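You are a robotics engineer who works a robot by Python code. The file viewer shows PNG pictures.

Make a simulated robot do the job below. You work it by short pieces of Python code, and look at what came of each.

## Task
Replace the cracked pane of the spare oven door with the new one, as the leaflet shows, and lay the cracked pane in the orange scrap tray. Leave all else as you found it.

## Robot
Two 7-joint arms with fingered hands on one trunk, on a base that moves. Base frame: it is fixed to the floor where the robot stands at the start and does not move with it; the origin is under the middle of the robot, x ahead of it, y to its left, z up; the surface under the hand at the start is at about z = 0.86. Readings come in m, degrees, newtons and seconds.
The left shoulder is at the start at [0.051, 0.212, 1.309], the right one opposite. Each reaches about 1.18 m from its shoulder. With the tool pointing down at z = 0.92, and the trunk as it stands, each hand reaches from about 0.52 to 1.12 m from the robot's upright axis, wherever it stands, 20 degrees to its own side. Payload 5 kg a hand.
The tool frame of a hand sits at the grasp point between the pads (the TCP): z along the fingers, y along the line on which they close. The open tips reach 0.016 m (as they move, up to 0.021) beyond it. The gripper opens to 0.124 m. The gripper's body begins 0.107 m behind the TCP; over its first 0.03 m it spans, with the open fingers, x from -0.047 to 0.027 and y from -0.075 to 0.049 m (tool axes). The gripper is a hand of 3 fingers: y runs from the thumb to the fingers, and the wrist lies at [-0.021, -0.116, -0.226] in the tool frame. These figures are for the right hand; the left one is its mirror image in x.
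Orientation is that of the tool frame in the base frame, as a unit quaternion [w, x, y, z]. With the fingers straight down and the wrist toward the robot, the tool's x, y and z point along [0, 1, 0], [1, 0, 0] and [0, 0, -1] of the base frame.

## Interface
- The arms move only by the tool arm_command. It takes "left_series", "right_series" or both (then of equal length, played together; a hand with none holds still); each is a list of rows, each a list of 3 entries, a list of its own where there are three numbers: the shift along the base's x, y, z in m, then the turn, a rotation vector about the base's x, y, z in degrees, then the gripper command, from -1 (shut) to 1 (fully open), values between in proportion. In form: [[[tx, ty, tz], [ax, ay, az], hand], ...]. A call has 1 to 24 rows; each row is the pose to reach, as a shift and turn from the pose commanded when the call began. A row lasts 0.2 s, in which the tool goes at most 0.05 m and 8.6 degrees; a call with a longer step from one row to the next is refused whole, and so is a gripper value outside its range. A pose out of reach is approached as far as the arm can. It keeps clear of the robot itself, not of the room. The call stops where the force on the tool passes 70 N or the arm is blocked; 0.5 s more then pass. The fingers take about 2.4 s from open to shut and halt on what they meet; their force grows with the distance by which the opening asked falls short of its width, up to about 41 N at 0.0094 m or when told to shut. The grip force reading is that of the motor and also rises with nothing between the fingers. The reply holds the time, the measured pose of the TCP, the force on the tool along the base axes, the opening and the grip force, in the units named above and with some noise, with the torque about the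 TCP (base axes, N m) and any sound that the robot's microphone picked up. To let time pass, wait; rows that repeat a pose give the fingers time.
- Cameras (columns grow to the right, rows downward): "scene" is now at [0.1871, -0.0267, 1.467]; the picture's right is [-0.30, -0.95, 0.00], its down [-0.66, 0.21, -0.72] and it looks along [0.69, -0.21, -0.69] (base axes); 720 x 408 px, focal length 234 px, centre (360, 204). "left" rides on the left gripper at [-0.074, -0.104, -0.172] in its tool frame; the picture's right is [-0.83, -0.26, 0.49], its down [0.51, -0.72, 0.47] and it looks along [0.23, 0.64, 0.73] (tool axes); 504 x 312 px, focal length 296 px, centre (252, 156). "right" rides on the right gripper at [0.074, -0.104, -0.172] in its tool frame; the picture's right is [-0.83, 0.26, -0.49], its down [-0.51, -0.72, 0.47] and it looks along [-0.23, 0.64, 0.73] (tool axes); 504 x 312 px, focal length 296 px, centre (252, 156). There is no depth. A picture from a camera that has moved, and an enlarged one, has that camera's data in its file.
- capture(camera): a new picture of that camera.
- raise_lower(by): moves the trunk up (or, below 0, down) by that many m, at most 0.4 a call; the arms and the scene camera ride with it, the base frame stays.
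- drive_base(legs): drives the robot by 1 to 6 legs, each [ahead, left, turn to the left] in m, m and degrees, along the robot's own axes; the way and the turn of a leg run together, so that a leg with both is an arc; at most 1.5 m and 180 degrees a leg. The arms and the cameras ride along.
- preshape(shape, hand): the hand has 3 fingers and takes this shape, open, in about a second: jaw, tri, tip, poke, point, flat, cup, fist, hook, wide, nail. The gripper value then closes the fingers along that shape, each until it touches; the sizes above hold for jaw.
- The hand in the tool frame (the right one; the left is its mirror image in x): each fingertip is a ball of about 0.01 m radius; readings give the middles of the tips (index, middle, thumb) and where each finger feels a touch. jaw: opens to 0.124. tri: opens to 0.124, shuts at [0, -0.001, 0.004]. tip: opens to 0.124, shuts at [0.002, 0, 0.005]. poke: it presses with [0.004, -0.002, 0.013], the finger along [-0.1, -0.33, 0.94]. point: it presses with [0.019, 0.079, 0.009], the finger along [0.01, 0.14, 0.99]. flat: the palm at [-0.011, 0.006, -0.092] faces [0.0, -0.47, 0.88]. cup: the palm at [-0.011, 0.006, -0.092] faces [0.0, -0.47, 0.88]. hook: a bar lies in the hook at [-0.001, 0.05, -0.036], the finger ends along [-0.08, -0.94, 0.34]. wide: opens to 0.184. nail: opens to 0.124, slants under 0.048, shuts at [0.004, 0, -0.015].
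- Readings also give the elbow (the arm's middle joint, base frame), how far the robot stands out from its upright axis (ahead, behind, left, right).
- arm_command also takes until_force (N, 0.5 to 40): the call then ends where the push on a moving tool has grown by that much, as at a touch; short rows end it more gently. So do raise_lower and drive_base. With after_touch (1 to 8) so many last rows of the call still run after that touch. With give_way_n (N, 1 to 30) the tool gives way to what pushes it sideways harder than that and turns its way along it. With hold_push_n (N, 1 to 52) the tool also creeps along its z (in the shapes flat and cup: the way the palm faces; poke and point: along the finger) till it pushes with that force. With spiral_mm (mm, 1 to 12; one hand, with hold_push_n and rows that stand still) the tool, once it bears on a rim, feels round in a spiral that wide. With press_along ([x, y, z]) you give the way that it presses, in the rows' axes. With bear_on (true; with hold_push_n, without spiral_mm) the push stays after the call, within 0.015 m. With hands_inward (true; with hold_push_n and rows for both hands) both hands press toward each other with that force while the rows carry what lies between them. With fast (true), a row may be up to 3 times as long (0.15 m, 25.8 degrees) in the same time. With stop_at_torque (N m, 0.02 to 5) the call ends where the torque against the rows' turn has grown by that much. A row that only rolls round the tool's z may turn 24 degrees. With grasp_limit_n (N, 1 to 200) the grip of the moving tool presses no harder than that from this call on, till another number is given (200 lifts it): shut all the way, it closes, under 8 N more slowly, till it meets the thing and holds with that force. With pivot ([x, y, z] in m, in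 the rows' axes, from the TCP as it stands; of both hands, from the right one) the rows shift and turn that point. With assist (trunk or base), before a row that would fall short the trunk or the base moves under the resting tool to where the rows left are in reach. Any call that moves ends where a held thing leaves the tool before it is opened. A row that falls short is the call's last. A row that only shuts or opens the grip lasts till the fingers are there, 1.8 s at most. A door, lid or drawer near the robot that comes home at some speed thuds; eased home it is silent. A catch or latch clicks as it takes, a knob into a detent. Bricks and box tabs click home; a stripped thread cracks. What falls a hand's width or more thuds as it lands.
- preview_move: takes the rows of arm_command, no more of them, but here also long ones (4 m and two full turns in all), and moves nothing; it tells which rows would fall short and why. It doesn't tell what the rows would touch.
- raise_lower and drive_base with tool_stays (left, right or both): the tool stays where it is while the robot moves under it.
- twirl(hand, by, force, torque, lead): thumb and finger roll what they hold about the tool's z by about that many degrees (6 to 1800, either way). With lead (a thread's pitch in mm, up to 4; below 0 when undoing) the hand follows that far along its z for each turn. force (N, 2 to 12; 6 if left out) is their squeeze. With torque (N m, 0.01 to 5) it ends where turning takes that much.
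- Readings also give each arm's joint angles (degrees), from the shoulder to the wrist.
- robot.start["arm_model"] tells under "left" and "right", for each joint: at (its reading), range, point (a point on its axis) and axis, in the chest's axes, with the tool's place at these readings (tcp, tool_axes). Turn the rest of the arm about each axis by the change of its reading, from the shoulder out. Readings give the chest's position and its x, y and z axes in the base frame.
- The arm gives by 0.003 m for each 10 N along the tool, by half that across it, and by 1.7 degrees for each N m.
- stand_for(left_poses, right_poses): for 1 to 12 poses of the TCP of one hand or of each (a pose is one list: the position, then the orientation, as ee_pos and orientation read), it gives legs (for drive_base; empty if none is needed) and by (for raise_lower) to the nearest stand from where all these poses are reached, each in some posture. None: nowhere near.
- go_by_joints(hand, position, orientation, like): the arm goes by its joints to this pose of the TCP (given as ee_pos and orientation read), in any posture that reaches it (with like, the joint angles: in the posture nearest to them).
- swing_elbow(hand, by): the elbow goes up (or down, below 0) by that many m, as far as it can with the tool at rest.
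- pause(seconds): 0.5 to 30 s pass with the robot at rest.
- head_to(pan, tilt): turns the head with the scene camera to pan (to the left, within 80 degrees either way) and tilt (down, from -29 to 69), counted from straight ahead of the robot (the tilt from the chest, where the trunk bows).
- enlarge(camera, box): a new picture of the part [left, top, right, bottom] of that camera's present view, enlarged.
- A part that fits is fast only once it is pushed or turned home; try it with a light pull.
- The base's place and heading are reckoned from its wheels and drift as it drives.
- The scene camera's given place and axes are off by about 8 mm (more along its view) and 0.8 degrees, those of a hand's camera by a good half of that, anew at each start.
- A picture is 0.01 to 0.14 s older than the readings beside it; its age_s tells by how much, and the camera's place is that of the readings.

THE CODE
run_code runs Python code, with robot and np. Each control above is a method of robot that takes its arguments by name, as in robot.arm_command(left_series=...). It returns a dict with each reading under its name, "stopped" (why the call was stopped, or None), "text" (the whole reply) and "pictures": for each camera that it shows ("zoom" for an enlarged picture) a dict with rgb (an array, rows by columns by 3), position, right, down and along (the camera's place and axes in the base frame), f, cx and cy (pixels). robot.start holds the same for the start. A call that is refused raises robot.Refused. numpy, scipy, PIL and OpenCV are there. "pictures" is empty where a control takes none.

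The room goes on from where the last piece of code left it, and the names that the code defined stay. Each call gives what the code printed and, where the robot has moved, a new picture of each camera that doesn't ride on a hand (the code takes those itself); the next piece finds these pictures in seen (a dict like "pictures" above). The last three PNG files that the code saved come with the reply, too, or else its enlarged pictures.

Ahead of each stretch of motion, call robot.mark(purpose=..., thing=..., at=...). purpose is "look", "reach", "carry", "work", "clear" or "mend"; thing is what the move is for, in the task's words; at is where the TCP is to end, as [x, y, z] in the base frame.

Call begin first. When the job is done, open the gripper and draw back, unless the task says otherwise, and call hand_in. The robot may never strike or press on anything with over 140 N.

Request:
begin()

```text
The code runs in /workdir/runs/start0.
clock: 0.0
left_ee_pos: [0.6141, 0.2757, 1.0258]
left_orientation: [0.0, 0.707, 0.707, 0.0]
left_force: [0.0, -0.1, -0.3]
left_wrist_torque: [0.0, 0.01, 0.02]
left_grip_width: 0.1237
left_gripper_force: 0.0
left_shape: jaw
left_fingertips: [[-0.0093, 0.0704, 0.0043], [0.0153, 0.0709, 0.0053], [0.0002, -0.0712, 0.0009]]
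left_joint angles: [40.9, 10.8, 6.3, 129.3, 13.3, -113.6, 2.2]
left_elbow: [0.2519, 0.3032, 0.8832]
right_ee_pos: [0.649, -0.243, 1.0623]
right_orientation: [-0.001, 0.707, 0.707, 0.0]
right_force: [-0.1, 0.2, 0.0]
right_wrist_torque: [0.02, 0.03, 0.02]
right_grip_width: 0.1232
right_gripper_force: 0.1
right_shape: jaw
right_fingertips: [[0.0088, 0.0707, 0.0046], [-0.0162, 0.0712, 0.0057], [-0.0004, -0.0726, 0.0019]]
right_joint angles: [63.4, 53.3, -36.5, 125.5, -135.0, 91.9, -131.0]
right_elbow: [0.2807, -0.5816, 1.1109]
trunk travel left (down, up): [-0.497, 0.067]
robot x, y, heading: [-0.0007, -0.0006, -0.2]
stands out: [0.745, 0.26, 0.38, 0.677]
chest position: [0.032, 0.0004, 1.3155]
chest axes: [[0.9394, 0.0, -0.3428], [0.0, 1.0, 0.0], [0.3428, 0.0, 0.9394]]
head pan, tilt: [-17.3, 43.8]
at 0 s; pictures: scene
```

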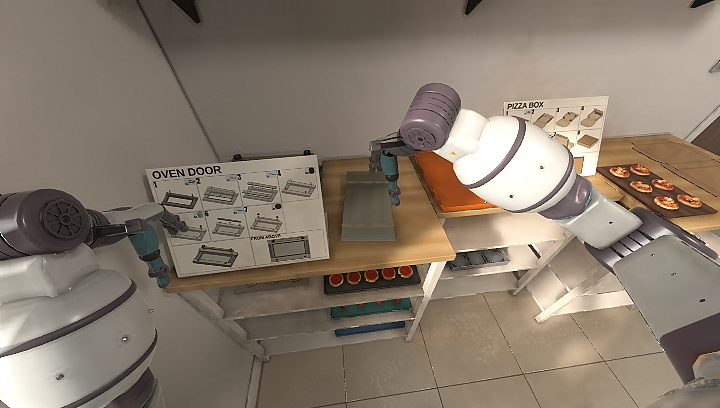

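```python
from PIL import Image
import json
print(robot.start.keys())
def save(p,name,scale=1):
    im=Image.fromarray(np.asarray(p['rgb']).astype(np.uint8))
    if scale!=1: im=im.resize((int(im.width*scale),int(im.height*scale)),Image.LANCZOS)
    im.save(name)
r=robot.enlarge(camera='scene',box=[140,145,340,285]); z=r['pictures']['zoom']; print(z['rgb'].shape); save(z,'a.png')
r=robot.capture(camera='left'); save(r['pictures']['left'],'b.png',2)
r=robot.capture(camera='right'); save(r['pictures']['right'],'c.png',2)
print(r['text'])
```

```text
dict_keys(['stopped', 'text', 'clock', 'left_ee_pos', 'left_orientation', 'left_force', 'left_wrist_torque', 'left_grip_width', 'left_gripper_force', 'left_shape', 'left_fingertips', 'left_joint angles', 'left_elbow', 'right_ee_pos', 'right_orientation', 'right_force', 'right_wrist_torque', 'right_grip_width', 'right_gripper_force', 'right_shape', 'right_fingertips', 'right_joint angles', 'right_elbow', 'trunk travel left (down, up)', 'robot x, y, heading', 'stands out', 'chest position', 'chest axes', 'head pan, tilt', 'pictures', 'arm_model'])
(408, 720, 3)
taken
at 0 s; pictures: a.png, b.png, c.png
```

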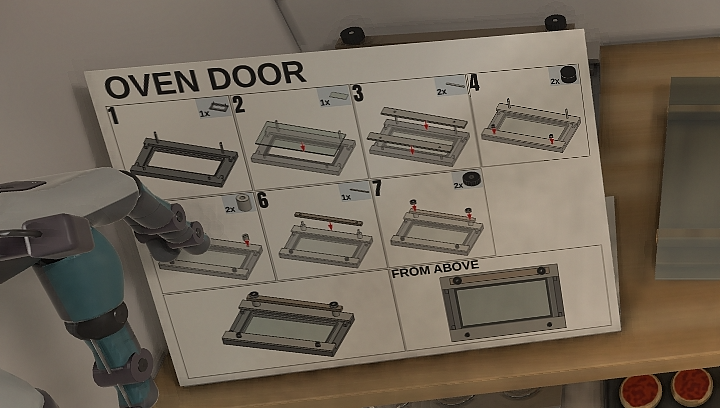

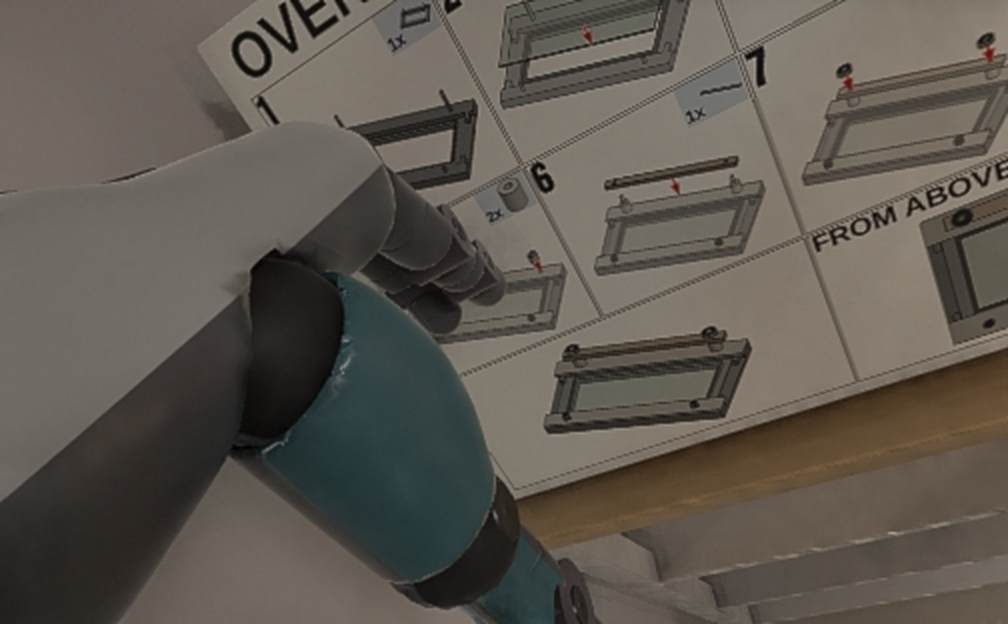

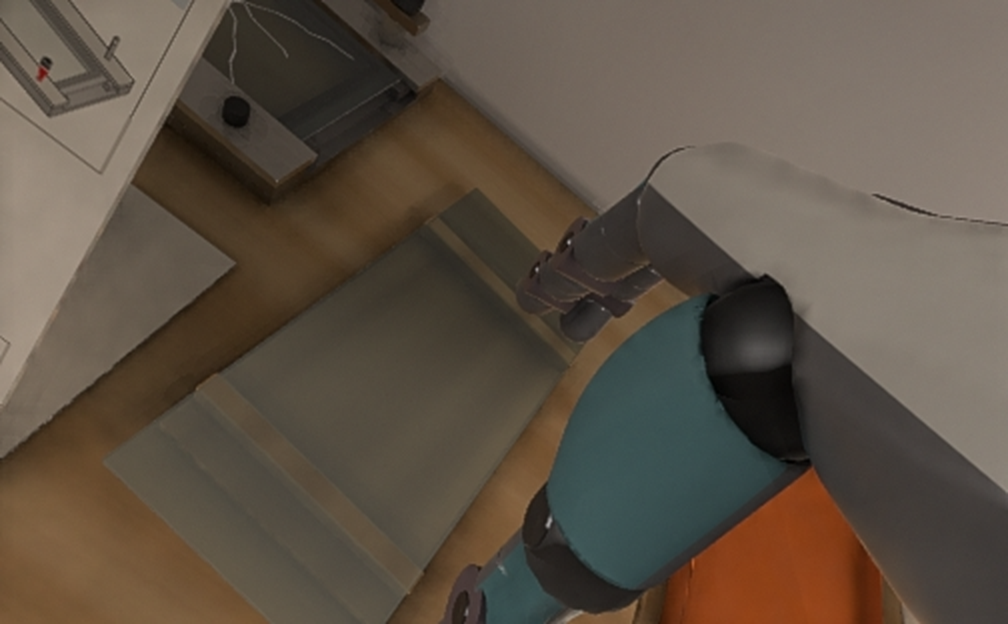

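```python
def zoom(cam,box,name,scale=1):
    r=robot.enlarge(camera=cam,box=box); z=r['pictures']['zoom']; save(z,name,scale); return z
zoom('scene',[160,160,260,217],'a.png',1.5)
zoom('scene',[230,155,330,212],'b.png',1.5)
zoom('scene',[190,195,320,270],'c.png',1.5)
print({k:v for k,v in robot.start['pictures']['scene'].items() if k!='rgb'})
print(json.dumps(robot.start['arm_model']))
```

```text
{'position': array([ 0.1871, -0.0267,  1.467 ]), 'right': array([-0.2979, -0.9546,  0.    ]), 'down': array([-0.661 ,  0.2063, -0.7215]), 'along': array([ 0.6887, -0.2149, -0.6924]), 'f': 234.3, 'cx': 360.0, 'cy': 204.0, 'age_s': 0.04}
{"left": {"at": [40.95, 10.84, 6.3, 129.32, 13.26, -113.62, 2.25], "range": [[-66.0, 170.0], [-23.0, 147.0], [-147.0, 147.0], [2.0, 144.0], [-164.0, 164.0], [-115.0, 115.0], [-172.0, 172.0]], "point": [[0.02, 0.1279, 0.0], [0.02, 0.2117, 0.0], [0.1124, 0.2387, -0.1065], [0.3544, 0.3055, -0.3309], [0.412, 0.3082, -0.197], [0.4608, 0.2974, 0.0991], [0.5069, 0.2974, 0.0691]], "axis": [[0.0, -1.0, 0.0], [0.7553, 0.0, 0.6554], [-0.6437, -0.188, 0.7418], [0.2053, -0.9762, -0.0693], [-0.1625, 0.0358, -0.9861], [-0.0215, -0.9992, -0.0327], [-0.8388, 0.0002, 0.5445]], "slides": [false, false, false, false, false, false, false], "tcp": [0.6468, 0.276, -0.0732], "tool_axes": [[0.0001, 1.0, -0.0002], [0.9396, -0.0001, 0.3422], [0.3422, -0.0002, -0.9396]]}, "right": {"at": [63.44, 53.3, -36.45, 125.54, -135.01, 91.87, -130.95], "range": [[-66.0, 170.0], [-23.0, 147.0], [-147.0, 147.0], [2.0, 144.0], [-164.0, 164.0], [-115.0, 115.0], [-172.0, 172.0]], "point": [[0.02, -0.128, 0.0], [0.02, -0.2117, 0.0], [0.0967, -0.3268, -0.0384], [0.3039, -0.5826, -0.1096], [0.3824, -0.4919, -0.0267], [0.4811, -0.2652, 0.1437], [0.5273, -0.2652, 0.1138]], "axis": [[0.0, -1.0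, 0.0], [-0.4471, 0.0, -0.8945], [0.5345, -0.8018, -0.2672], [-0.3112, -0.4807, 0.8198], [0.3288, 0.755, 0.5674], [-0.4104, 0.6553, -0.6341], [0.8394, -0.0002, -0.5435]], "slides": [false, false, false, false, false, false, false], "tcp": [0.6673, -0.2439, -0.0284], "tool_axes": [[0.0001, 1.0, -0.0002], [0.9392, 0.0, 0.3433], [0.3433, -0.0003, -0.9392]]}}
at 0 s; pictures: a.png, b.png, c.png
```

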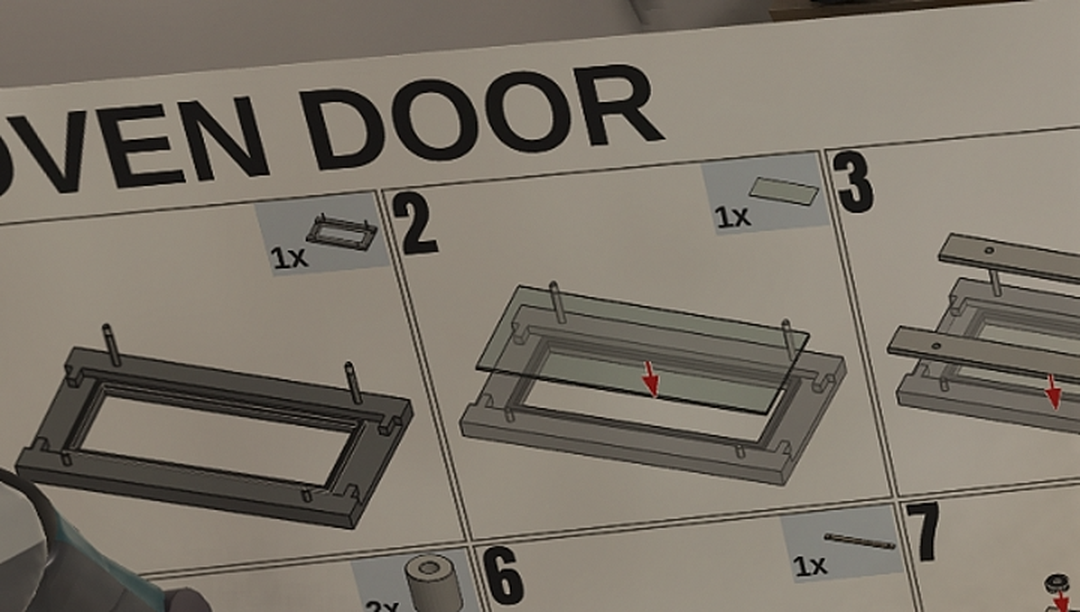

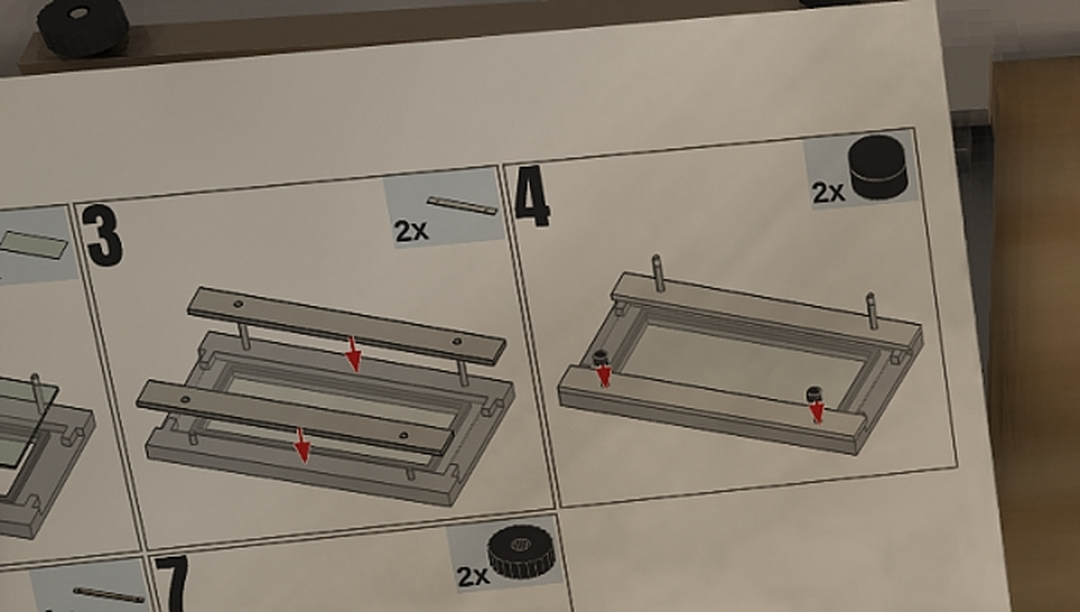

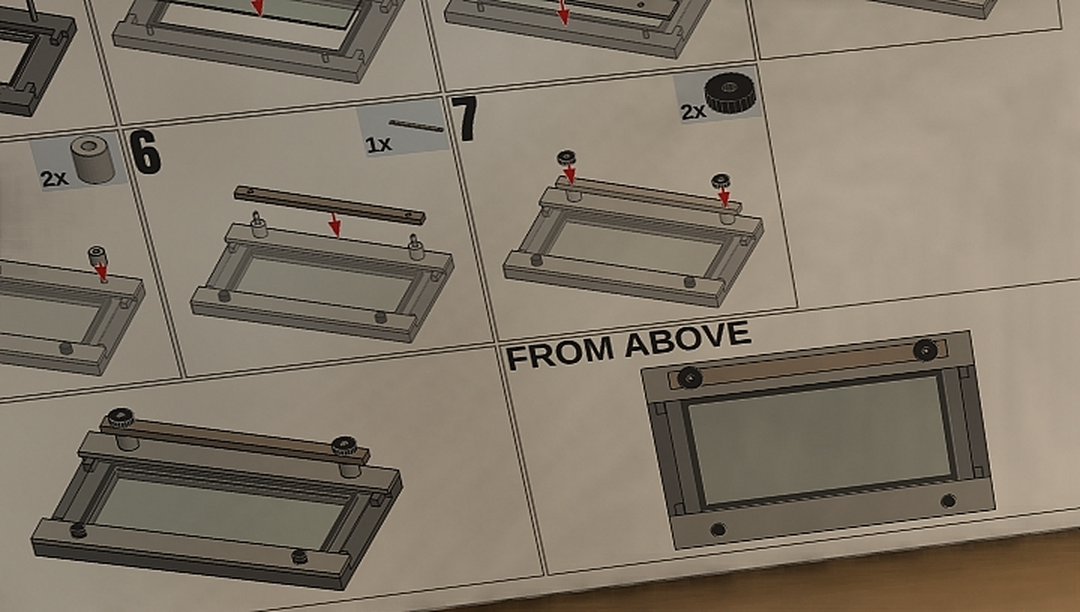

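```python
from scipy.spatial.transform import Rotation as Rot
np.set_printoptions(precision=4,suppress=True,linewidth=160)
def ray(p,u,v):
    d=np.array(p['along'])+np.array(p['right'])*(u-p['cx'])/p['f']+np.array(p['down'])*(v-p['cy'])/p['f']
    return np.array(p['position']),d/np.linalg.norm(d)
def onz(p,u,v,z):
    o,d=ray(p,u,v); return o+d*(z-o[2])/d[2]
def proj(p,X):
    d=np.array(X)-np.array(p['position']); zz=d@np.array(p['along'])
    return np.array([p['cx']+p['f']*(d@np.array(p['right']))/zz,p['cy']+p['f']*(d@np.array(p['down']))/zz])
def tri(obs):
    A=np.zeros((3,3));b=np.zeros(3)
    for p,u,v in obs:
        o,d=ray(p,u,v);M=np.eye(3)-np.outer(d,d);A+=M;b+=M@o
    X=np.linalg.solve(A,b)
    return X,[float(np.linalg.norm(np.cross(X-ray(p,u,v)[0],ray(p,u,v)[1]))) for p,u,v in obs]
S0=robot.start['pictures']['scene']
for n,(u,v) in dict(lb=(178,277),rb=(329,258),tfl=(165,290),tfr=(455,257),tbr=(410,155),p1=(342,240),p2=(395,238),p3=(346,171),p4=(385,171),tray=(440,207),tray2=(415,155)).items():
    print(n,onz(S0,u,v,0.86))
R0=robot.capture(camera='right')['pictures']['right'];L0=robot.capture(camera='left')['pictures']['left']
print({k:v for k,v in R0.items() if k!='rgb'})
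zoom('scene',[290,130,510,290],'a.png',1.5)
zoom('right',[40,0,260,136],'b.png',2)
zoom('scene',[400,80,720,260],'c.png',1.5)
```

```text
lb [0.6597 0.3644 0.86  ]
rb [ 0.5941 -0.0557  0.86  ]
tfl [0.6272 0.3888 0.86  ]
tfr [ 0.4839 -0.4206  0.86  ]
tbr [ 1.0428 -0.5443  0.86  ]
p1 [ 0.6481 -0.1097  0.86  ]
p2 [ 0.6046 -0.2761  0.86  ]
p3 [ 1.0087 -0.2187  0.86  ]
p4 [ 0.9577 -0.382   0.86  ]
tray [ 0.6876 -0.4923  0.86  ]
tray2 [ 1.0357 -0.5671  0.86  ]
{'position': array([ 0.546 , -0.1707,  1.2322]), 'right': array([ 0.2611, -0.8304,  0.4922]), 'down': array([-0.7208, -0.5068, -0.4729]), 'along': array([ 0.6421, -0.2313, -0.7309]), 'f': 296.4, 'cx': 252.0, 'cy': 156.0, 'age_s': 0.05}
at 0 s; pictures: a.png, b.png, c.png
```

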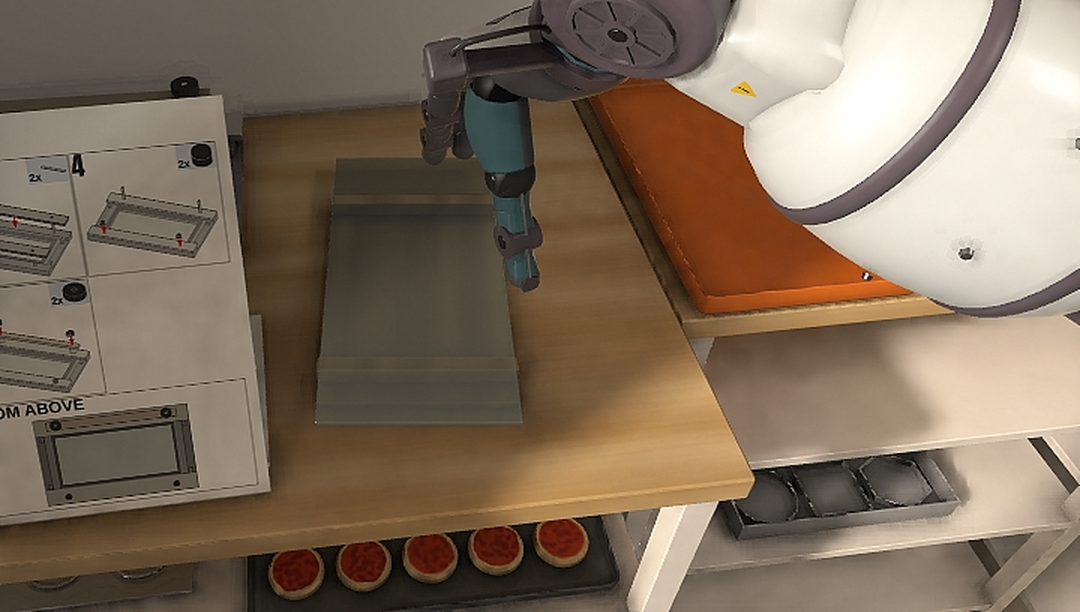

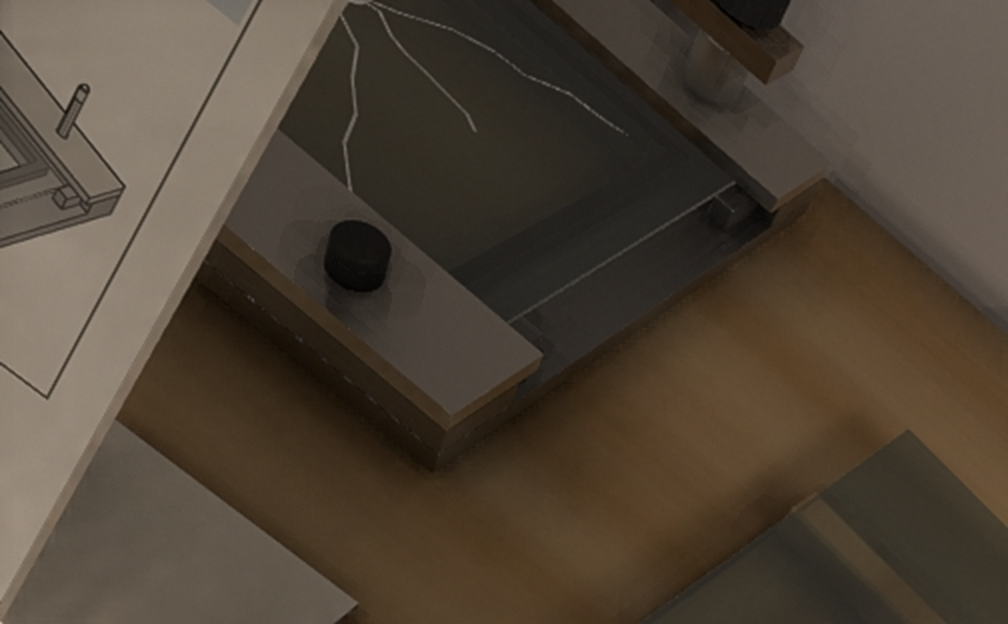

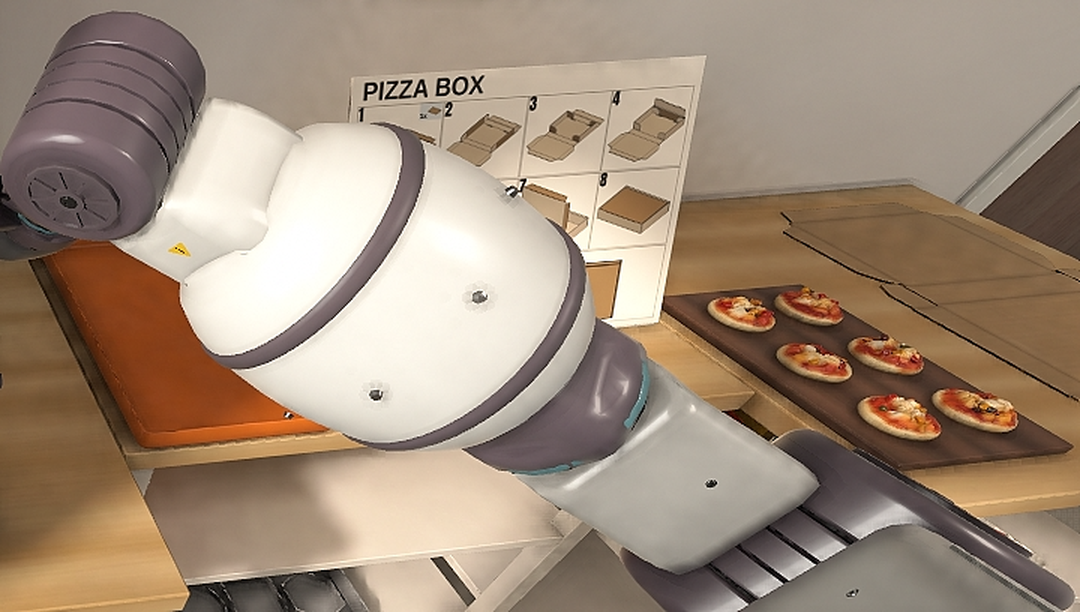

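```python
print(tri([(S0,140+85/3.6,145+71/3.6),(L0,99,23)]))
print(tri([(S0,140+181/3.6,145+386/3.6),(L0,255,249)]))
print(tri([(S0,140+620/3.6,145+331/3.6),(R0,0,229)]))
# new pane corners
print('pane near left',tri([(S0,290+315/4.2,130+423/4.2),(R0,52,231)]))
zz=robot.enlarge(camera='scene',box=[290,130,510,290])['pictures']['zoom'];print({k:v for k,v in zz.items() if k!='rgb'},zz['rgb'].shape)
def zp(z,u,v,s=1.5): return (z,u/s,v/s)
print('pane near left',tri([zp(zz,315,423),(R0,52,231)]))
print('pane far left',tri([zp(zz,336,158),(R0,238,94)]))
print('nut',tri([zp(zz,185,86),(R0,203,-2)]))
print('plate corner',tri([zp(zz,262,315),(R0,118,131)]))
for n,(u,v) in dict(cap=(118,55),stripc=(138,91),stripc2=(158,77),doorc=(135,102),doorfar=(220,39),spacer=(196,14)).items():
    print(n,onz(R0,u,v,0.86),onz(R0,u,v,0.89))
zoom('scene',[0,0,360,204],'a.png',1.5)
zoom('scene',[360,0,720,204],'b.png',1.5)
zoom('right',[0,60,300,312],'c.png',2)
```

```text
(array([0.8381, 0.3237, 1.1146]), [0.008527708257798606, 0.008527708257798706])
(array([0.5996, 0.2684, 1.0129]), [0.014285944791872188, 0.014285944791872224])
(array([ 0.621 , -0.0506,  0.9166]), [0.03409496202795975, 0.03409496202795973])
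pane near left (array([ 0.592 , -0.1455,  0.9748]), [0.023391584157374704, 0.023391584157374815])
{'position': array([ 0.1871, -0.0267,  1.467 ]), 'right': array([-0.2979, -0.9546,  0.    ]), 'down': array([-0.661 ,  0.2063, -0.7215]), 'along': array([ 0.6887, -0.2149, -0.6924]), 'f': 597.6, 'cx': 258.0, 'cy': 188.7, 'age_s': 0.04} (408, 720, 3)
pane near left (array([ 0.6335, -0.1072,  0.8745]), [0.003132362754970647, 0.00313236275497065])
pane far left (array([ 0.9673, -0.2147,  0.8835]), [0.004434458276049071, 0.004434458276049382])
nut (array([ 1.1001, -0.0722,  0.9213]), [0.004202852262244121, 0.004202852262244427])
plate corner (array([ 0.7915, -0.0915,  0.851 ]), [0.001637866110662833, 0.0016378661106628742])
cap [ 0.9076 -0.0219  0.86  ] [ 0.8784 -0.0339  0.89  ]
stripc [ 0.865  -0.0799  0.86  ] [ 0.8393 -0.0872  0.89  ]
stripc2 [ 0.9135 -0.089   0.86  ] [ 0.8839 -0.0955  0.89  ]
doorc [ 0.8434 -0.0869  0.86  ] [ 0.8194 -0.0937  0.89  ]
doorfar [ 1.1058 -0.1343  0.86  ] [ 1.0607 -0.1372  0.89  ]
spacer [ 1.1305 -0.0658  0.86  ] [ 1.0834 -0.0742  0.89  ]
at 0 s; pictures: a.png, b.png, c.png
```

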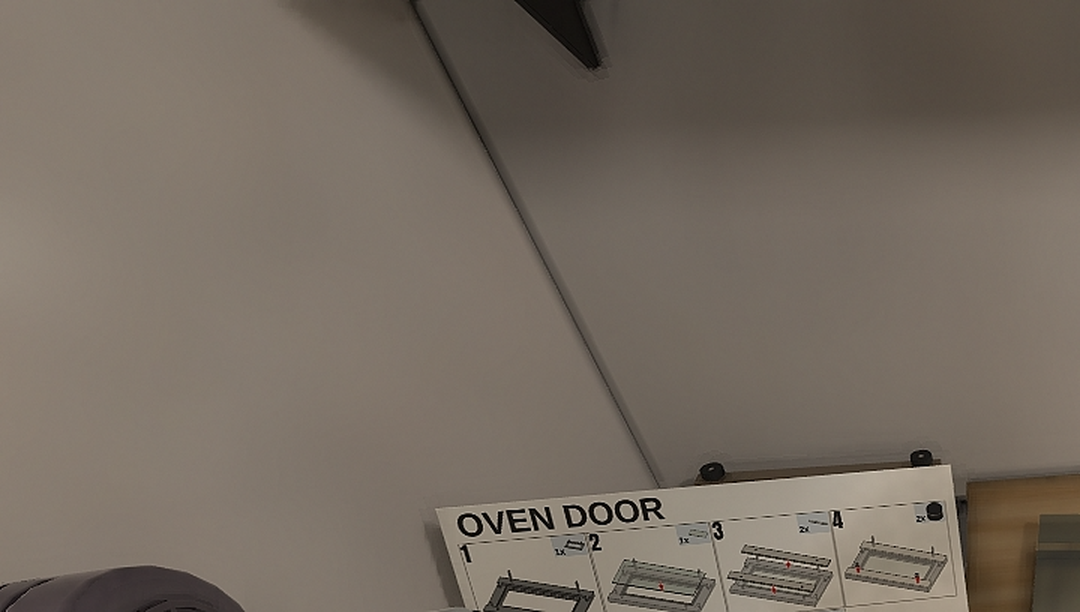

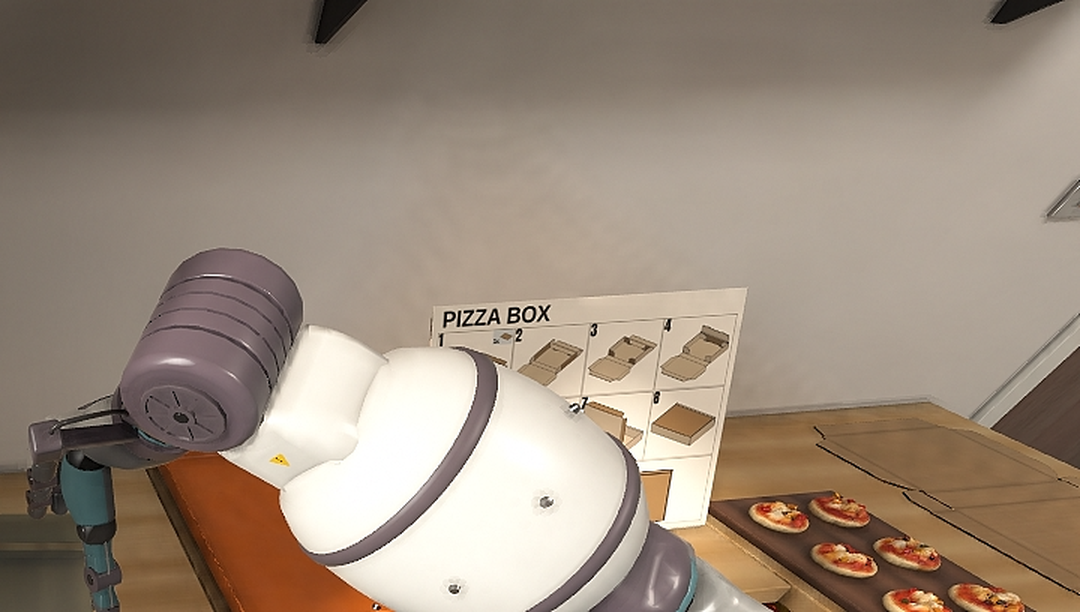

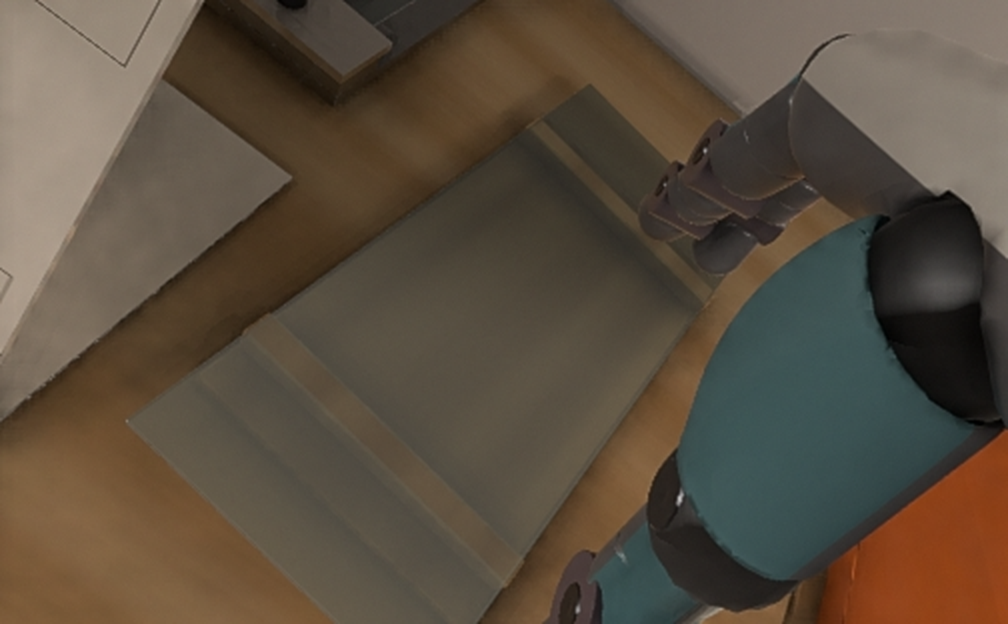

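```python
robot.mark(purpose='look',thing='room above and beside the oven door',at=[0.649,-0.243,1.062])
r=robot.head_to(pan=10,tilt=12)
print(r['text'])
S1=robot.capture(camera='scene')['pictures']['scene']; save(S1,'a.png',2)
print({k:v for k,v in S1.items() if k!='rgb'})
```

```text
clock: 1.4
left_ee_pos: [0.6141, 0.2757, 1.0258]
left_orientation: [0.0, 0.707, 0.707, 0.0]
left_force: [0.3, 0.0, -0.3]
left_wrist_torque: [0.01, 0.01, 0.02]
left_grip_width: 0.1237
left_gripper_force: 0.2
left_shape: jaw
left_fingertips: [[-0.0093, 0.0704, 0.0043], [0.0153, 0.0709, 0.0053], [0.0002, -0.0712, 0.0009]]
left_joint angles: [40.9, 10.8, 6.3, 129.3, 13.3, -113.6, 2.2]
left_elbow: [0.2519, 0.3032, 0.8832]
right_ee_pos: [0.649, -0.243, 1.0623]
right_orientation: [-0.001, 0.707, 0.707, 0.0]
right_force: [0.4, -0.3, -0.2]
right_wrist_torque: [0.01, 0.01, -0.04]
right_grip_width: 0.1232
right_gripper_force: 0.0
right_shape: jaw
right_fingertips: [[0.0088, 0.0707, 0.0046], [-0.0162, 0.0712, 0.0057], [-0.0004, -0.0726, 0.0019]]
right_joint angles: [63.4, 53.3, -36.5, 125.5, -135.0, 91.9, -131.0]
right_elbow: [0.2807, -0.5816, 1.1109]
trunk travel left (down, up): [-0.497, 0.067]
robot x, y, heading: [-0.0007, -0.0006, -0.2]
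stands out: [0.745, 0.26, 0.38, 0.677]
chest position: [0.032, 0.0004, 1.3155]
chest axes: [[0.9394, 0.0, -0.3428], [0.0, 1.0, 0.0], [0.3428, 0.0, 0.9394]]
head pan, tilt: [10.0, 12.0]
{'position': array([0.2033, 0.0181, 1.5221]), 'right': array([ 0.1742, -0.9847,  0.    ]), 'down': array([-0.2047, -0.0362, -0.9781]), 'along': array([ 0.9632,  0.1704, -0.2079]), 'f': 234.3, 'cx': 360.0, 'cy': 204.0, 'age_s': 0.038}
at 1 s; pictures: scene, a.png
```

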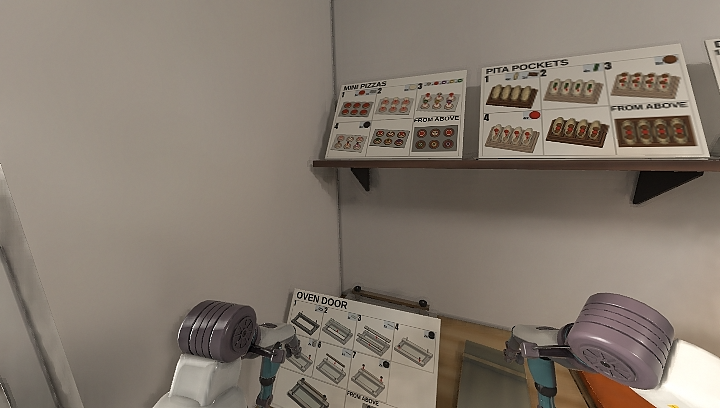

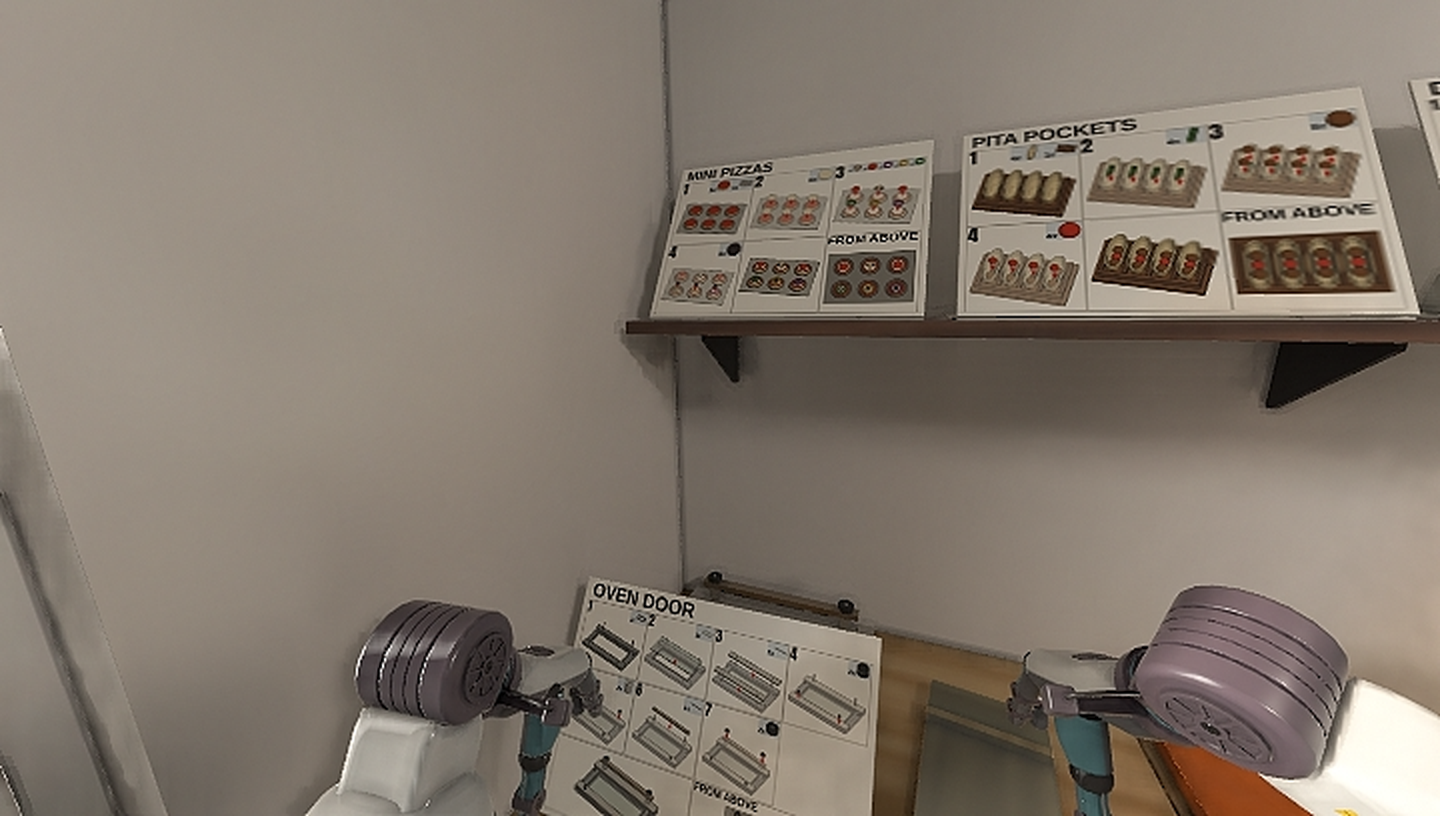

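```python
z1=zoom('scene',[280,270,460,372],'a.png',1.5)
for n,(u,v) in dict(corner=(341,296),back1=(445,317),back2=(510,330)).items(): print(n,onz(S1,u,v,0.86))
print('leaf TL',tri([(S1,295,289),(L0,99,23),(S0,140+85/3.6,145+71/3.6)]))
print('leaf TR',tri([(S1,440.5,318.5),(S0,140+584/3.6,145+29/3.6)]))
# leaflet TR on the line of right edge seen by right cam
o,d=ray(S0,140+584/3.6,145+29/3.6)
for t in np.arange(0.6,0.9,0.02): 
    X=o+d*t; print(X,proj(R0,X))
# wall: vertical plane through back edge
A=onz(S1,341,296,0.86);B=onz(S0,410,155,0.86);print(A,B,np.degrees(np.arctan2(*(A-B)[[0,1]])))
n=np.cross(A-B,[0,0,1]);n/=np.linalg.norm(n);print(n)
def onplane(p,u,v,P,n):
    o,d=ray(p,u,v);return o+d*((P-o)@n)/(d@n)
print('bracket low',onplane(S1,368,191,A,n),onplane(S1,635,204,A,n),onplane(S1,638,170,A,n))
for off in (0.15,0.2,0.25):print(off,onplane(S1,313,166,A-n*off,n),onplane(S1,719,171,A-n*off,n))
```

```text
corner [1.1749 0.2821 0.86  ]
back1 [ 1.1071 -0.1809  0.86  ]
back2 [ 1.0736 -0.4145  0.86  ]
leaf TL (array([0.8076, 0.3156, 1.1239]), [0.010953044603985879, 0.004320827539301981, 0.014794438255139254])
leaf TR (array([ 0.5191, -0.0408,  1.2788]), [0.00873894273862095, 0.008738942738620841])
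[ 0.7035 -0.0406  1.1617] [   6.143  -197.5548]
[ 0.7207 -0.041   1.1516] [  38.2725 -166.4198]
[ 0.7379 -0.0415  1.1414] [  62.9193 -142.5359]
[ 0.7551 -0.042   1.1312] [  82.4247 -123.6342]
[ 0.7723 -0.0424  1.121 ] [  98.2456 -108.3031]
[ 0.7895 -0.0429  1.1109] [111.3358 -95.6181]
[ 0.8067 -0.0434  1.1007] [122.3462 -84.9485]
[ 0.8239 -0.0438  1.0905] [131.7359 -75.8494]
[ 0.8412 -0.0443  1.0803] [139.8383 -67.9979]
[ 0.8584 -0.0447  1.0702] [146.9011 -61.1537]
[ 0.8756 -0.0452  1.06  ] [153.1123 -55.1347]
[ 0.8928 -0.0457  1.0498] [158.6172 -49.8002]
[ 0.91   -0.0461  1.0396] [163.5297 -45.0397]
[ 0.9272 -0.0466  1.0295] [167.9407 -40.7653]
[ 0.9444 -0.0471  1.0193] [171.9232 -36.9061]
[ 0.9616 -0.0475  1.0091] [175.5367 -33.4044]
[1.1749 0.2821 0.86  ] [ 1.0428 -0.5443  0.86  ] 9.084573482253221
[ 0.9875 -0.1579  0.    ]
bracket low [1.1542 0.1527 1.3731] [ 1.0222 -0.673   1.3763] [ 1.0241 -0.6611  1.477 ]
0.15 [1.0323 0.3404 1.4796] [ 0.8682 -0.6861  1.4851]
0.2 [0.9784 0.3194 1.4824] [ 0.8249 -0.6402  1.4875]
0.25 [0.9244 0.2984 1.4852] [ 0.7816 -0.5944  1.4899]
at 1 s; pictures: a.png
```

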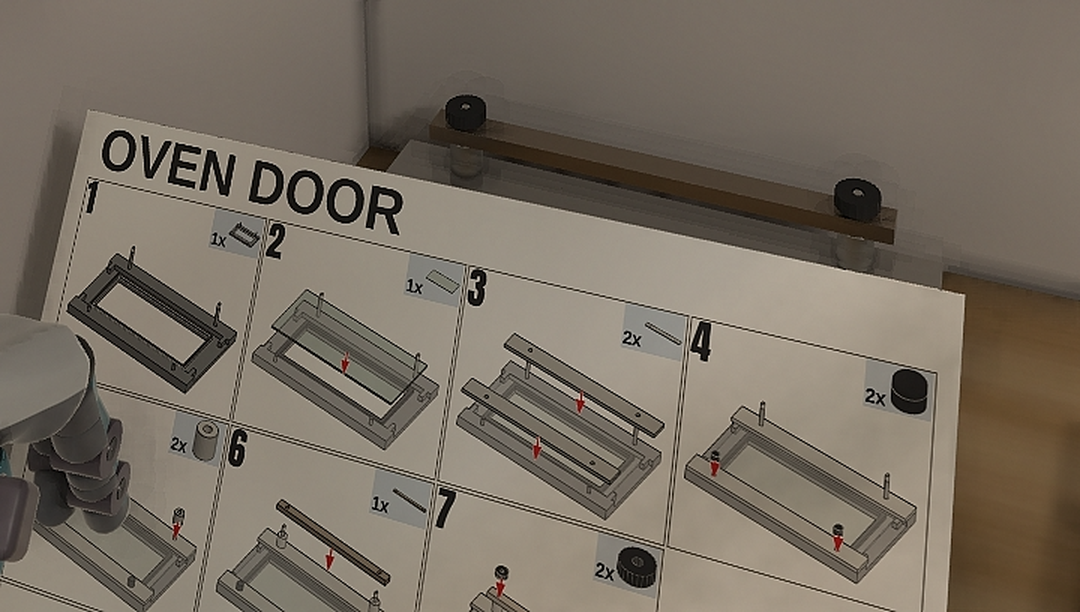

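```python
AM=robot.start['arm_model']
st=dict(robot.start); st.update({k:v for k,v in r.items()})
def upd(r):
    global st
    for k,v in r.items():
        if k not in('pictures',): st[k]=v
    return r
TH=np.radians(-9.1)
Rt=Rot.from_euler('z',TH).as_matrix()   # table axes (a,l,z) in base
def B(a,l=None,z=None):
    v=np.array(a if l is None else [a,l,z],float); return Rt@v
def T(X): return Rt.T@np.array(X,float)
def q2R(q): return Rot.from_quat([q[1],q[2],q[3],q[0]]).as_matrix()
def R2q(R):
    q=Rot.from_matrix(R).as_quat(); return [float(q[3]),float(q[0]),float(q[1]),float(q[2])]
RD=np.array([[0,1,0],[1,0,0],[0,0,-1.]]).T
def ori(yaw,tx=0,ty=0):
    # yaw: direction of tool y from table's a axis; tx,ty tilt about tool x,y
    return Rt@Rot.from_euler('z',yaw,degrees=True).as_matrix()@RD@Rot.from_euler('xy',[tx,ty],degrees=True).as_matrix()
def pose(h='right'): return np.array(st[h+'_ee_pos'],float),q2R(st[h+'_orientation'])
def chest(): return np.array(st['chest position']),np.array(st['chest axes']).T
def fk(h,q,ch=None):
    m=AM[h]; cp,cR=ch if ch is not None else chest()
    R=np.eye(3);t=np.zeros(3);pts=[];axs=[]
    for i in range(7):
        p=np.array(m['point'][i]);a=np.array(m['axis'][i]);a=a/np.linalg.norm(a)
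        pts.append(cp+cR@(R@p+t));axs.append(cR@R@a)
        Ri=Rot.from_rotvec(a*np.radians(q[i]-m['at'][i])).as_matrix()
        t=R@(p-Ri@p)+t;R=R@Ri
    return cp+cR@(R@np.array(m['tcp'])+t),cR@R@np.array(m['tool_axes']).T,np.array(pts),np.array(axs)
p,R,pts,axs=fk('right',st['right_joint angles']);print(p,R,pts,sep='\n')
tgt=B(0.92,-0.03,1.10);Rg=ori(60)
p0,R0_=pose()
row=[list(map(float,tgt-p0)),list(map(float,np.degrees(Rot.from_matrix(Rg@R0_.T).as_rotvec()))),0.0]
pv=robot.preview_move(right_series=[row]);print(pv)
z2=robot.enlarge(camera='scene',box=[280,270,460,372])['pictures']['zoom']
print('leafTR',[T(onz(*zp(z1,965,294),z)) for z in (1.08,1.1,1.12)])
print('leafTL',[T(onz(*zp(z1,89,110),z)) for z in (1.08,1.1,1.12)])
print('nuts',[(T(onz(*zp(z1,465,106),z)),T(onz(*zp(z1,858,191),z))) for z in (0.93,0.95)])
print('corner',T(onz(*zp(z1,368,147),0.86)),T(onz(*zp(z1,1070,298),0.86)))
```

```text
[ 0.6489 -0.2437  1.0591]
[[-0.0003  1.     -0.0017]
 [ 1.      0.0003 -0.0014]
 [-0.0013 -0.0017 -1.    ]]
[[ 0.0508 -0.1276  1.3086]
 [ 0.0508 -0.2113  1.3086]
 [ 0.1096 -0.3264  1.2462]
 [ 0.2798 -0.5822  1.1082]
 [ 0.382  -0.4915  1.1589]
 [ 0.5334 -0.2648  1.2848]
 [ 0.5665 -0.2648  1.2408]]
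{'stopped': None, 'text': 'right hand would fall short: row 1 (row 1: joint 7 at its end (1 is at the shoulder); short by 0.083 m and 15.0 degrees; another posture of the arm reaches the last pose; with assist the robot looks for a place from which the rows are in reach)\nright fingertips at the last pose, as now bent (base frame): [[0.942, -0.115, 1.094], [0.961, -0.131, 1.094], [0.859, -0.232, 1.096]]', 'right hand would fall short': 'row 1 (row 1: joint 7 at its end (1 is at the shoulder); short by 0.083 m and 15.0 degrees; another posture of the arm reaches the last pose; with assist the robot looks for a place from which the rows are in reach)', 'right fingertips at the last pose, as now bent (base frame)': [[0.942, -0.115, 1.094], [0.961, -0.131, 1.094], [0.859, -0.232, 1.096]], 'pictures': {}}
leafTR [array([0.8025, 0.0252, 1.08  ]), array([0.7752, 0.0263, 1.1   ]), array([0.7478, 0.0274, 1.12  ])]
leafTL [array([0.7998, 0.4913, 1.08  ]), array([0.7726, 0.4713, 1.1   ]), array([0.7454, 0.4513, 1.12  ])]
nuts [(array([1.1018, 0.3756, 0.93  ]), array([1.0917, 0.0867, 0.93  ])), (array([1.0713, 0.3646, 0.95  ]), array([1.0615, 0.0855, 0.95  ]))]
corner [1.1274 0.4678 0.86  ] [ 1.1227 -0.0549  0.86  ]
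at 1 s; pictures: scene, 022_zoom.png
```

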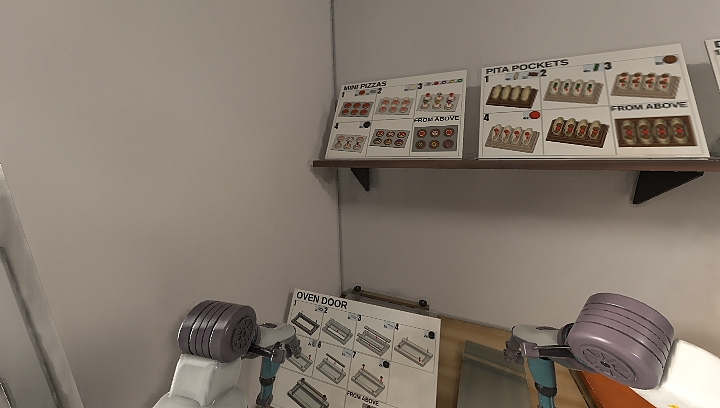

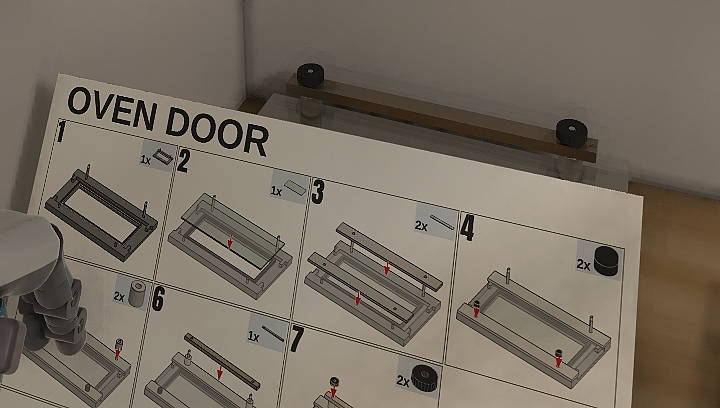

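```python
from scipy.optimize import least_squares
def rodr(a,t):
    K=np.array([[0,-a[2],a[1]],[a[2],0,-a[0]],[-a[1],a[0],0]]);return np.eye(3)+np.sin(t)*K+(1-np.cos(t))*K@K
MP={h:(np.array(AM[h]['point']),np.array([np.array(a)/np.linalg.norm(a) for a in AM[h]['axis']]),np.array(AM[h]['at']),np.array(AM[h]['tcp']),Rot.from_matrix(np.array(AM[h]['tool_axes']).T).as_matrix(),np.array(AM[h]['range'])) for h in AM}
def fk(h,q,ch=None):
    P,A,at,tcp,ta,_=MP[h]; cp,cR=ch if ch is not None else chest()
    R=cR.copy();t=cp.copy();pts=np.zeros((7,3));axs=np.zeros((7,3))
    for i in range(7):
        pts[i]=R@P[i]+t;axs[i]=R@A[i]
        Ri=rodr(A[i],np.radians(q[i]-at[i]))
        t=R@(P[i]-Ri@P[i])+t;R=R@Ri
    return R@tcp+t,R@ta,pts,axs
def ik(h,p,Rg,q0,ch=None,it=60,null=None):
    q=np.array(q0,float);rg=MP[h][5]
    for k in range(it):
        pp,R,pts,axs=fk(h,q,ch)
        e=np.r_[p-pp,0.3*Rot.from_matrix(Rg@R.T).as_rotvec()]
        if np.linalg.norm(e)<2e-4: break
        J=np.vstack([np.cross(axs,pp-pts).T,0.3*axs.T])
        w=np.ones(7)
        for _ in range(2):
            Jw=J*w
            dq=w*(Jw.T@np.linalg.solve(Jw@Jw.T+1e-4*np.eye(6),e))
            bad=((q<=rg[:,0]+1e-6)&(dq<0))|((q>=rg[:,1]-1e-6)&(dq>0))
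            if not bad.any(): break
            w[bad]=0
        dq=np.degrees(dq);m=np.abs(dq).max()
        if m>15:dq*=15/m
        q=np.clip(q+dq,rg[:,0],rg[:,1])
    return q,np.linalg.norm(e)
ENV=dict(wall=1.12,lwall=0.465,leaf=((0.595,0.86),(0.755,1.125),0.025,0.455))
def envd(Xt):
    Xt=np.atleast_2d(Xt);a,l,z=Xt.T
    (a0,z0),(a1,z1_),l0,l1=ENV['leaf']
    d=np.array([a1-a0,z1_-z0]);s=np.clip(((a-a0)*d[0]+(z-z0)*d[1])/(d@d),0,1)
    dl=np.sqrt((a-a0-s*d[0])**2+(z-z0-s*d[1])**2+(l-np.clip(l,l0,l1))**2)
    ds=np.sqrt(np.maximum(0.88-a,0)**2+np.maximum(1.46-z,0)**2)
    db=np.sqrt(np.maximum(1.0-a,0)**2+np.maximum(1.38-z,0)**2+np.minimum(abs(l-0.335),abs(l+0.50))**2)
    dt=np.sqrt(np.maximum(0.54-a,0)**2+np.maximum(z-0.86,0)**2)
    return dict(leaf=dl,wall=ENV['wall']-a,lwall=ENV['lwall']-l,shelf=np.minimum(ds,db),table=dt)
def spheres(h,q,ch=None):
    p,R,pts,axs=fk(h,q,ch);S=[];m=1 if h=='right' else -1
    for s in np.linspace(0,1,6): S.append((pts[1]*(1-s)+pts[3]*s,0.075,'upper'))
    for s,rr in zip((0.15,0.3,0.45,0.6,0.72,0.85),(0.06,0.06,0.078,0.082,0.075,0.055)): S.append((pts[3]*(1-s)+pts[5]*s,rr,'fore'))
    for s in(-0.022,0.022):S.append((pts[5]+axs[5]*s,0.058,'wrist'))
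    for v,rr,n in(([-0.021,-0.07,-0.165],0.04,'hand'),([-0.01,-0.02,-0.12],0.045,'hand'),([0.074,-0.104,-0.172],0.028,'cam')):
        S.append((p+R@(np.array(v)*[m,1,1]),rr,n))
    return S
def clear(h,q,ch=None):
    S=spheres(h,q,ch);X=np.array([s[0] for s in S])@Rt;rr=np.array([s[1] for s in S])
    best=(9,'','')
    for k,d in envd(X).items():
        d=d-rr;i=d.argmin()
        if d[i]<best[0]:best=(round(float(d[i]),3),S[i][2],k)
    return best
def margin(h,q): rg=MP[h][5];return float(np.minimum(q-rg[:,0],rg[:,1]-q).min())
cp0,cR0=chest()
def chat(a,l,hd,dz=0):
    Rz=Rot.from_euler('z',hd+np.degrees(TH),degrees=True).as_matrix()
    return B(a,l,0)+Rz@cp0+[0,0,dz],Rz@cR0
rng=np.random.default_rng(0)
def sols(h,p,Rg,ch=None,n=25):
    out=[];rg=MP[h][5]
    for i in range(n):
        q0=rng.uniform(rg[:,0],rg[:,1]);q0[0]=rng.uniform(40,160);q0[1]=rng.uniform(0,80);q0[3]=rng.uniform(30,110)
        q,e=ik(h,p,Rg,q0,ch)
        if e<1e-3: out.append((clear(h,q,ch),margin(h,q),q))
    out.sort(key=lambda s:-min(s[0][0],0.04)-min(s[1],20)*0.001)
    return out
keys={'nutR45':(1.075,0.086,0.945,45),'nutL45':(1.085,0.37,0.945,45),'capR':(0.875,0.09,0.9,90),'capL':(0.885,0.37,0.9,90),'nstrip180':(0.88,0.23,0.89,180),'fstrip0':(1.08,0.23,0.89,0),'pane0':(0.98,0.23,0.89,0),'pane180':(0.98,0.23,0.89,180),'park0':(0.8,-0.29,0.87,90),'park180':(0.8,-0.29,0.87,-90),'tray':(0.85,-0.55,0.88,0)}
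import time;t0=time.time()
ch=chat(0.2,-0.05,15,0.05)
for k,v in keys.items():
    s=sols('right',B(*v[:3]),ori(v[3]),ch)
    print(k,len(s))
    for sg in (1,-1):
        ss=[x for x in s if x[2][5]*sg>0]
        if ss: print('   ',ss[0][0],round(ss[0][1]),np.round(ss[0][2]),T(fk('right',ss[0][2],ch)[2][3]))
print(time.time()-t0)
```

```text
nutR45 10
    (0.007, 'hand', 'wall') 13 [ 121.   25. -134.   77.  -89.   19. -151.] [ 0.7767 -0.2991  1.4149]
    (0.007, 'hand', 'wall') 40 [ 106.   33. -107.   77.   75.  -36.   25.] [ 0.7681 -0.3538  1.3162]
nutL45 12
    (-0.003, 'hand', 'wall') 6 [ 102.   -4. -107.   35.  -90.   38. -166.] [ 0.7378 -0.051   1.2834]
    (-0.003, 'hand', 'wall') 19 [ 99.  -4. -96.  35.  80. -41.  13.] [ 0.7361 -0.0553  1.2648]
capR 11
    (0.049, 'cam', 'leaf') 22 [  67.   36.  -58.   96. -105.   63.  150.] [ 0.6711 -0.4063  1.098 ]
    (0.042, 'upper', 'table') 29 [ 50.  18. -27.  96.  56. -86. -41.] [ 0.5867 -0.3054  0.9766]
capL 10
    (0.047, 'cam', 'leaf') 1 [ 120.   -7. -146.   65.    3.   20.  111.] [ 0.7373 -0.0417  1.4087]
    (0.024, 'fore', 'leaf') 30 [  99.    7. -102.   65.  100.  -38.  -24.] [ 0.7622 -0.144   1.2559]
nstrip180 8
    (0.05, 'fore', 'leaf') 22 [ 101.   -1. -110.   43.  -51.   91.   53.] [ 0.7474 -0.0828  1.2672]
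    (0.052, 'wrist', 'wall') 22 [ 102.   -1. -115.   43.  134.  -89. -129.] [ 0.7477 -0.0782  1.2772]
fstrip0 11
    (0.015, 'hand', 'wall') 18 [  89.   10.  -83.   59. -146.   69. -106.] [ 0.7466 -0.1704  1.1881]
    (0.015, 'hand', 'wall') 33 [ 91.  10. -87.  59.  37. -67.  76.] [ 0.7518 -0.1704  1.2023]
pane0 19
    (0.031, 'fore', 'leaf') 15 [ 116.    5. -132.   78. -120.   55.  -71.] [ 0.7706 -0.1327  1.3821]
    (0.027, 'fore', 'leaf') 23 [ 111.    8. -124.   78.   56.  -60.  106.] [ 0.776  -0.1567  1.3502]
pane180 0
park0 19
    (0.085, 'hand', 'table') 36 [  99.   79. -111.  107.  -62.   39.  109.] [ 0.5366 -0.6588  1.3219]
    (0.085, 'hand', 'table') 29 [ 105.   79. -118.  107.  120.  -38.  -72.] [ 0.5416 -0.6567  1.3303]
park180 13
    (0.085, 'hand', 'table') 20 [ 111.   56. -127.  116. -113.   94.   -8.] [ 0.6861 -0.5303  1.3426]
    (0.085, 'hand', 'table') 4 [  78.   61.  -87.  116.   54. -111.  163.] [ 0.625  -0.5701  1.222 ]
tray 22
    (0.095, 'hand', 'table') 25 [  79.   97.  -96.  108. -139.   26. -119.] [ 0.4055 -0.7097  1.3685]
    (0.095, 'hand', 'table') 36 [  84.   97. -100.  108.   41.  -27.   60.] [ 0.4026 -0.7104  1.3645]
5.344599723815918
at 1 s; pictures: none, as the robot has not moved
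```

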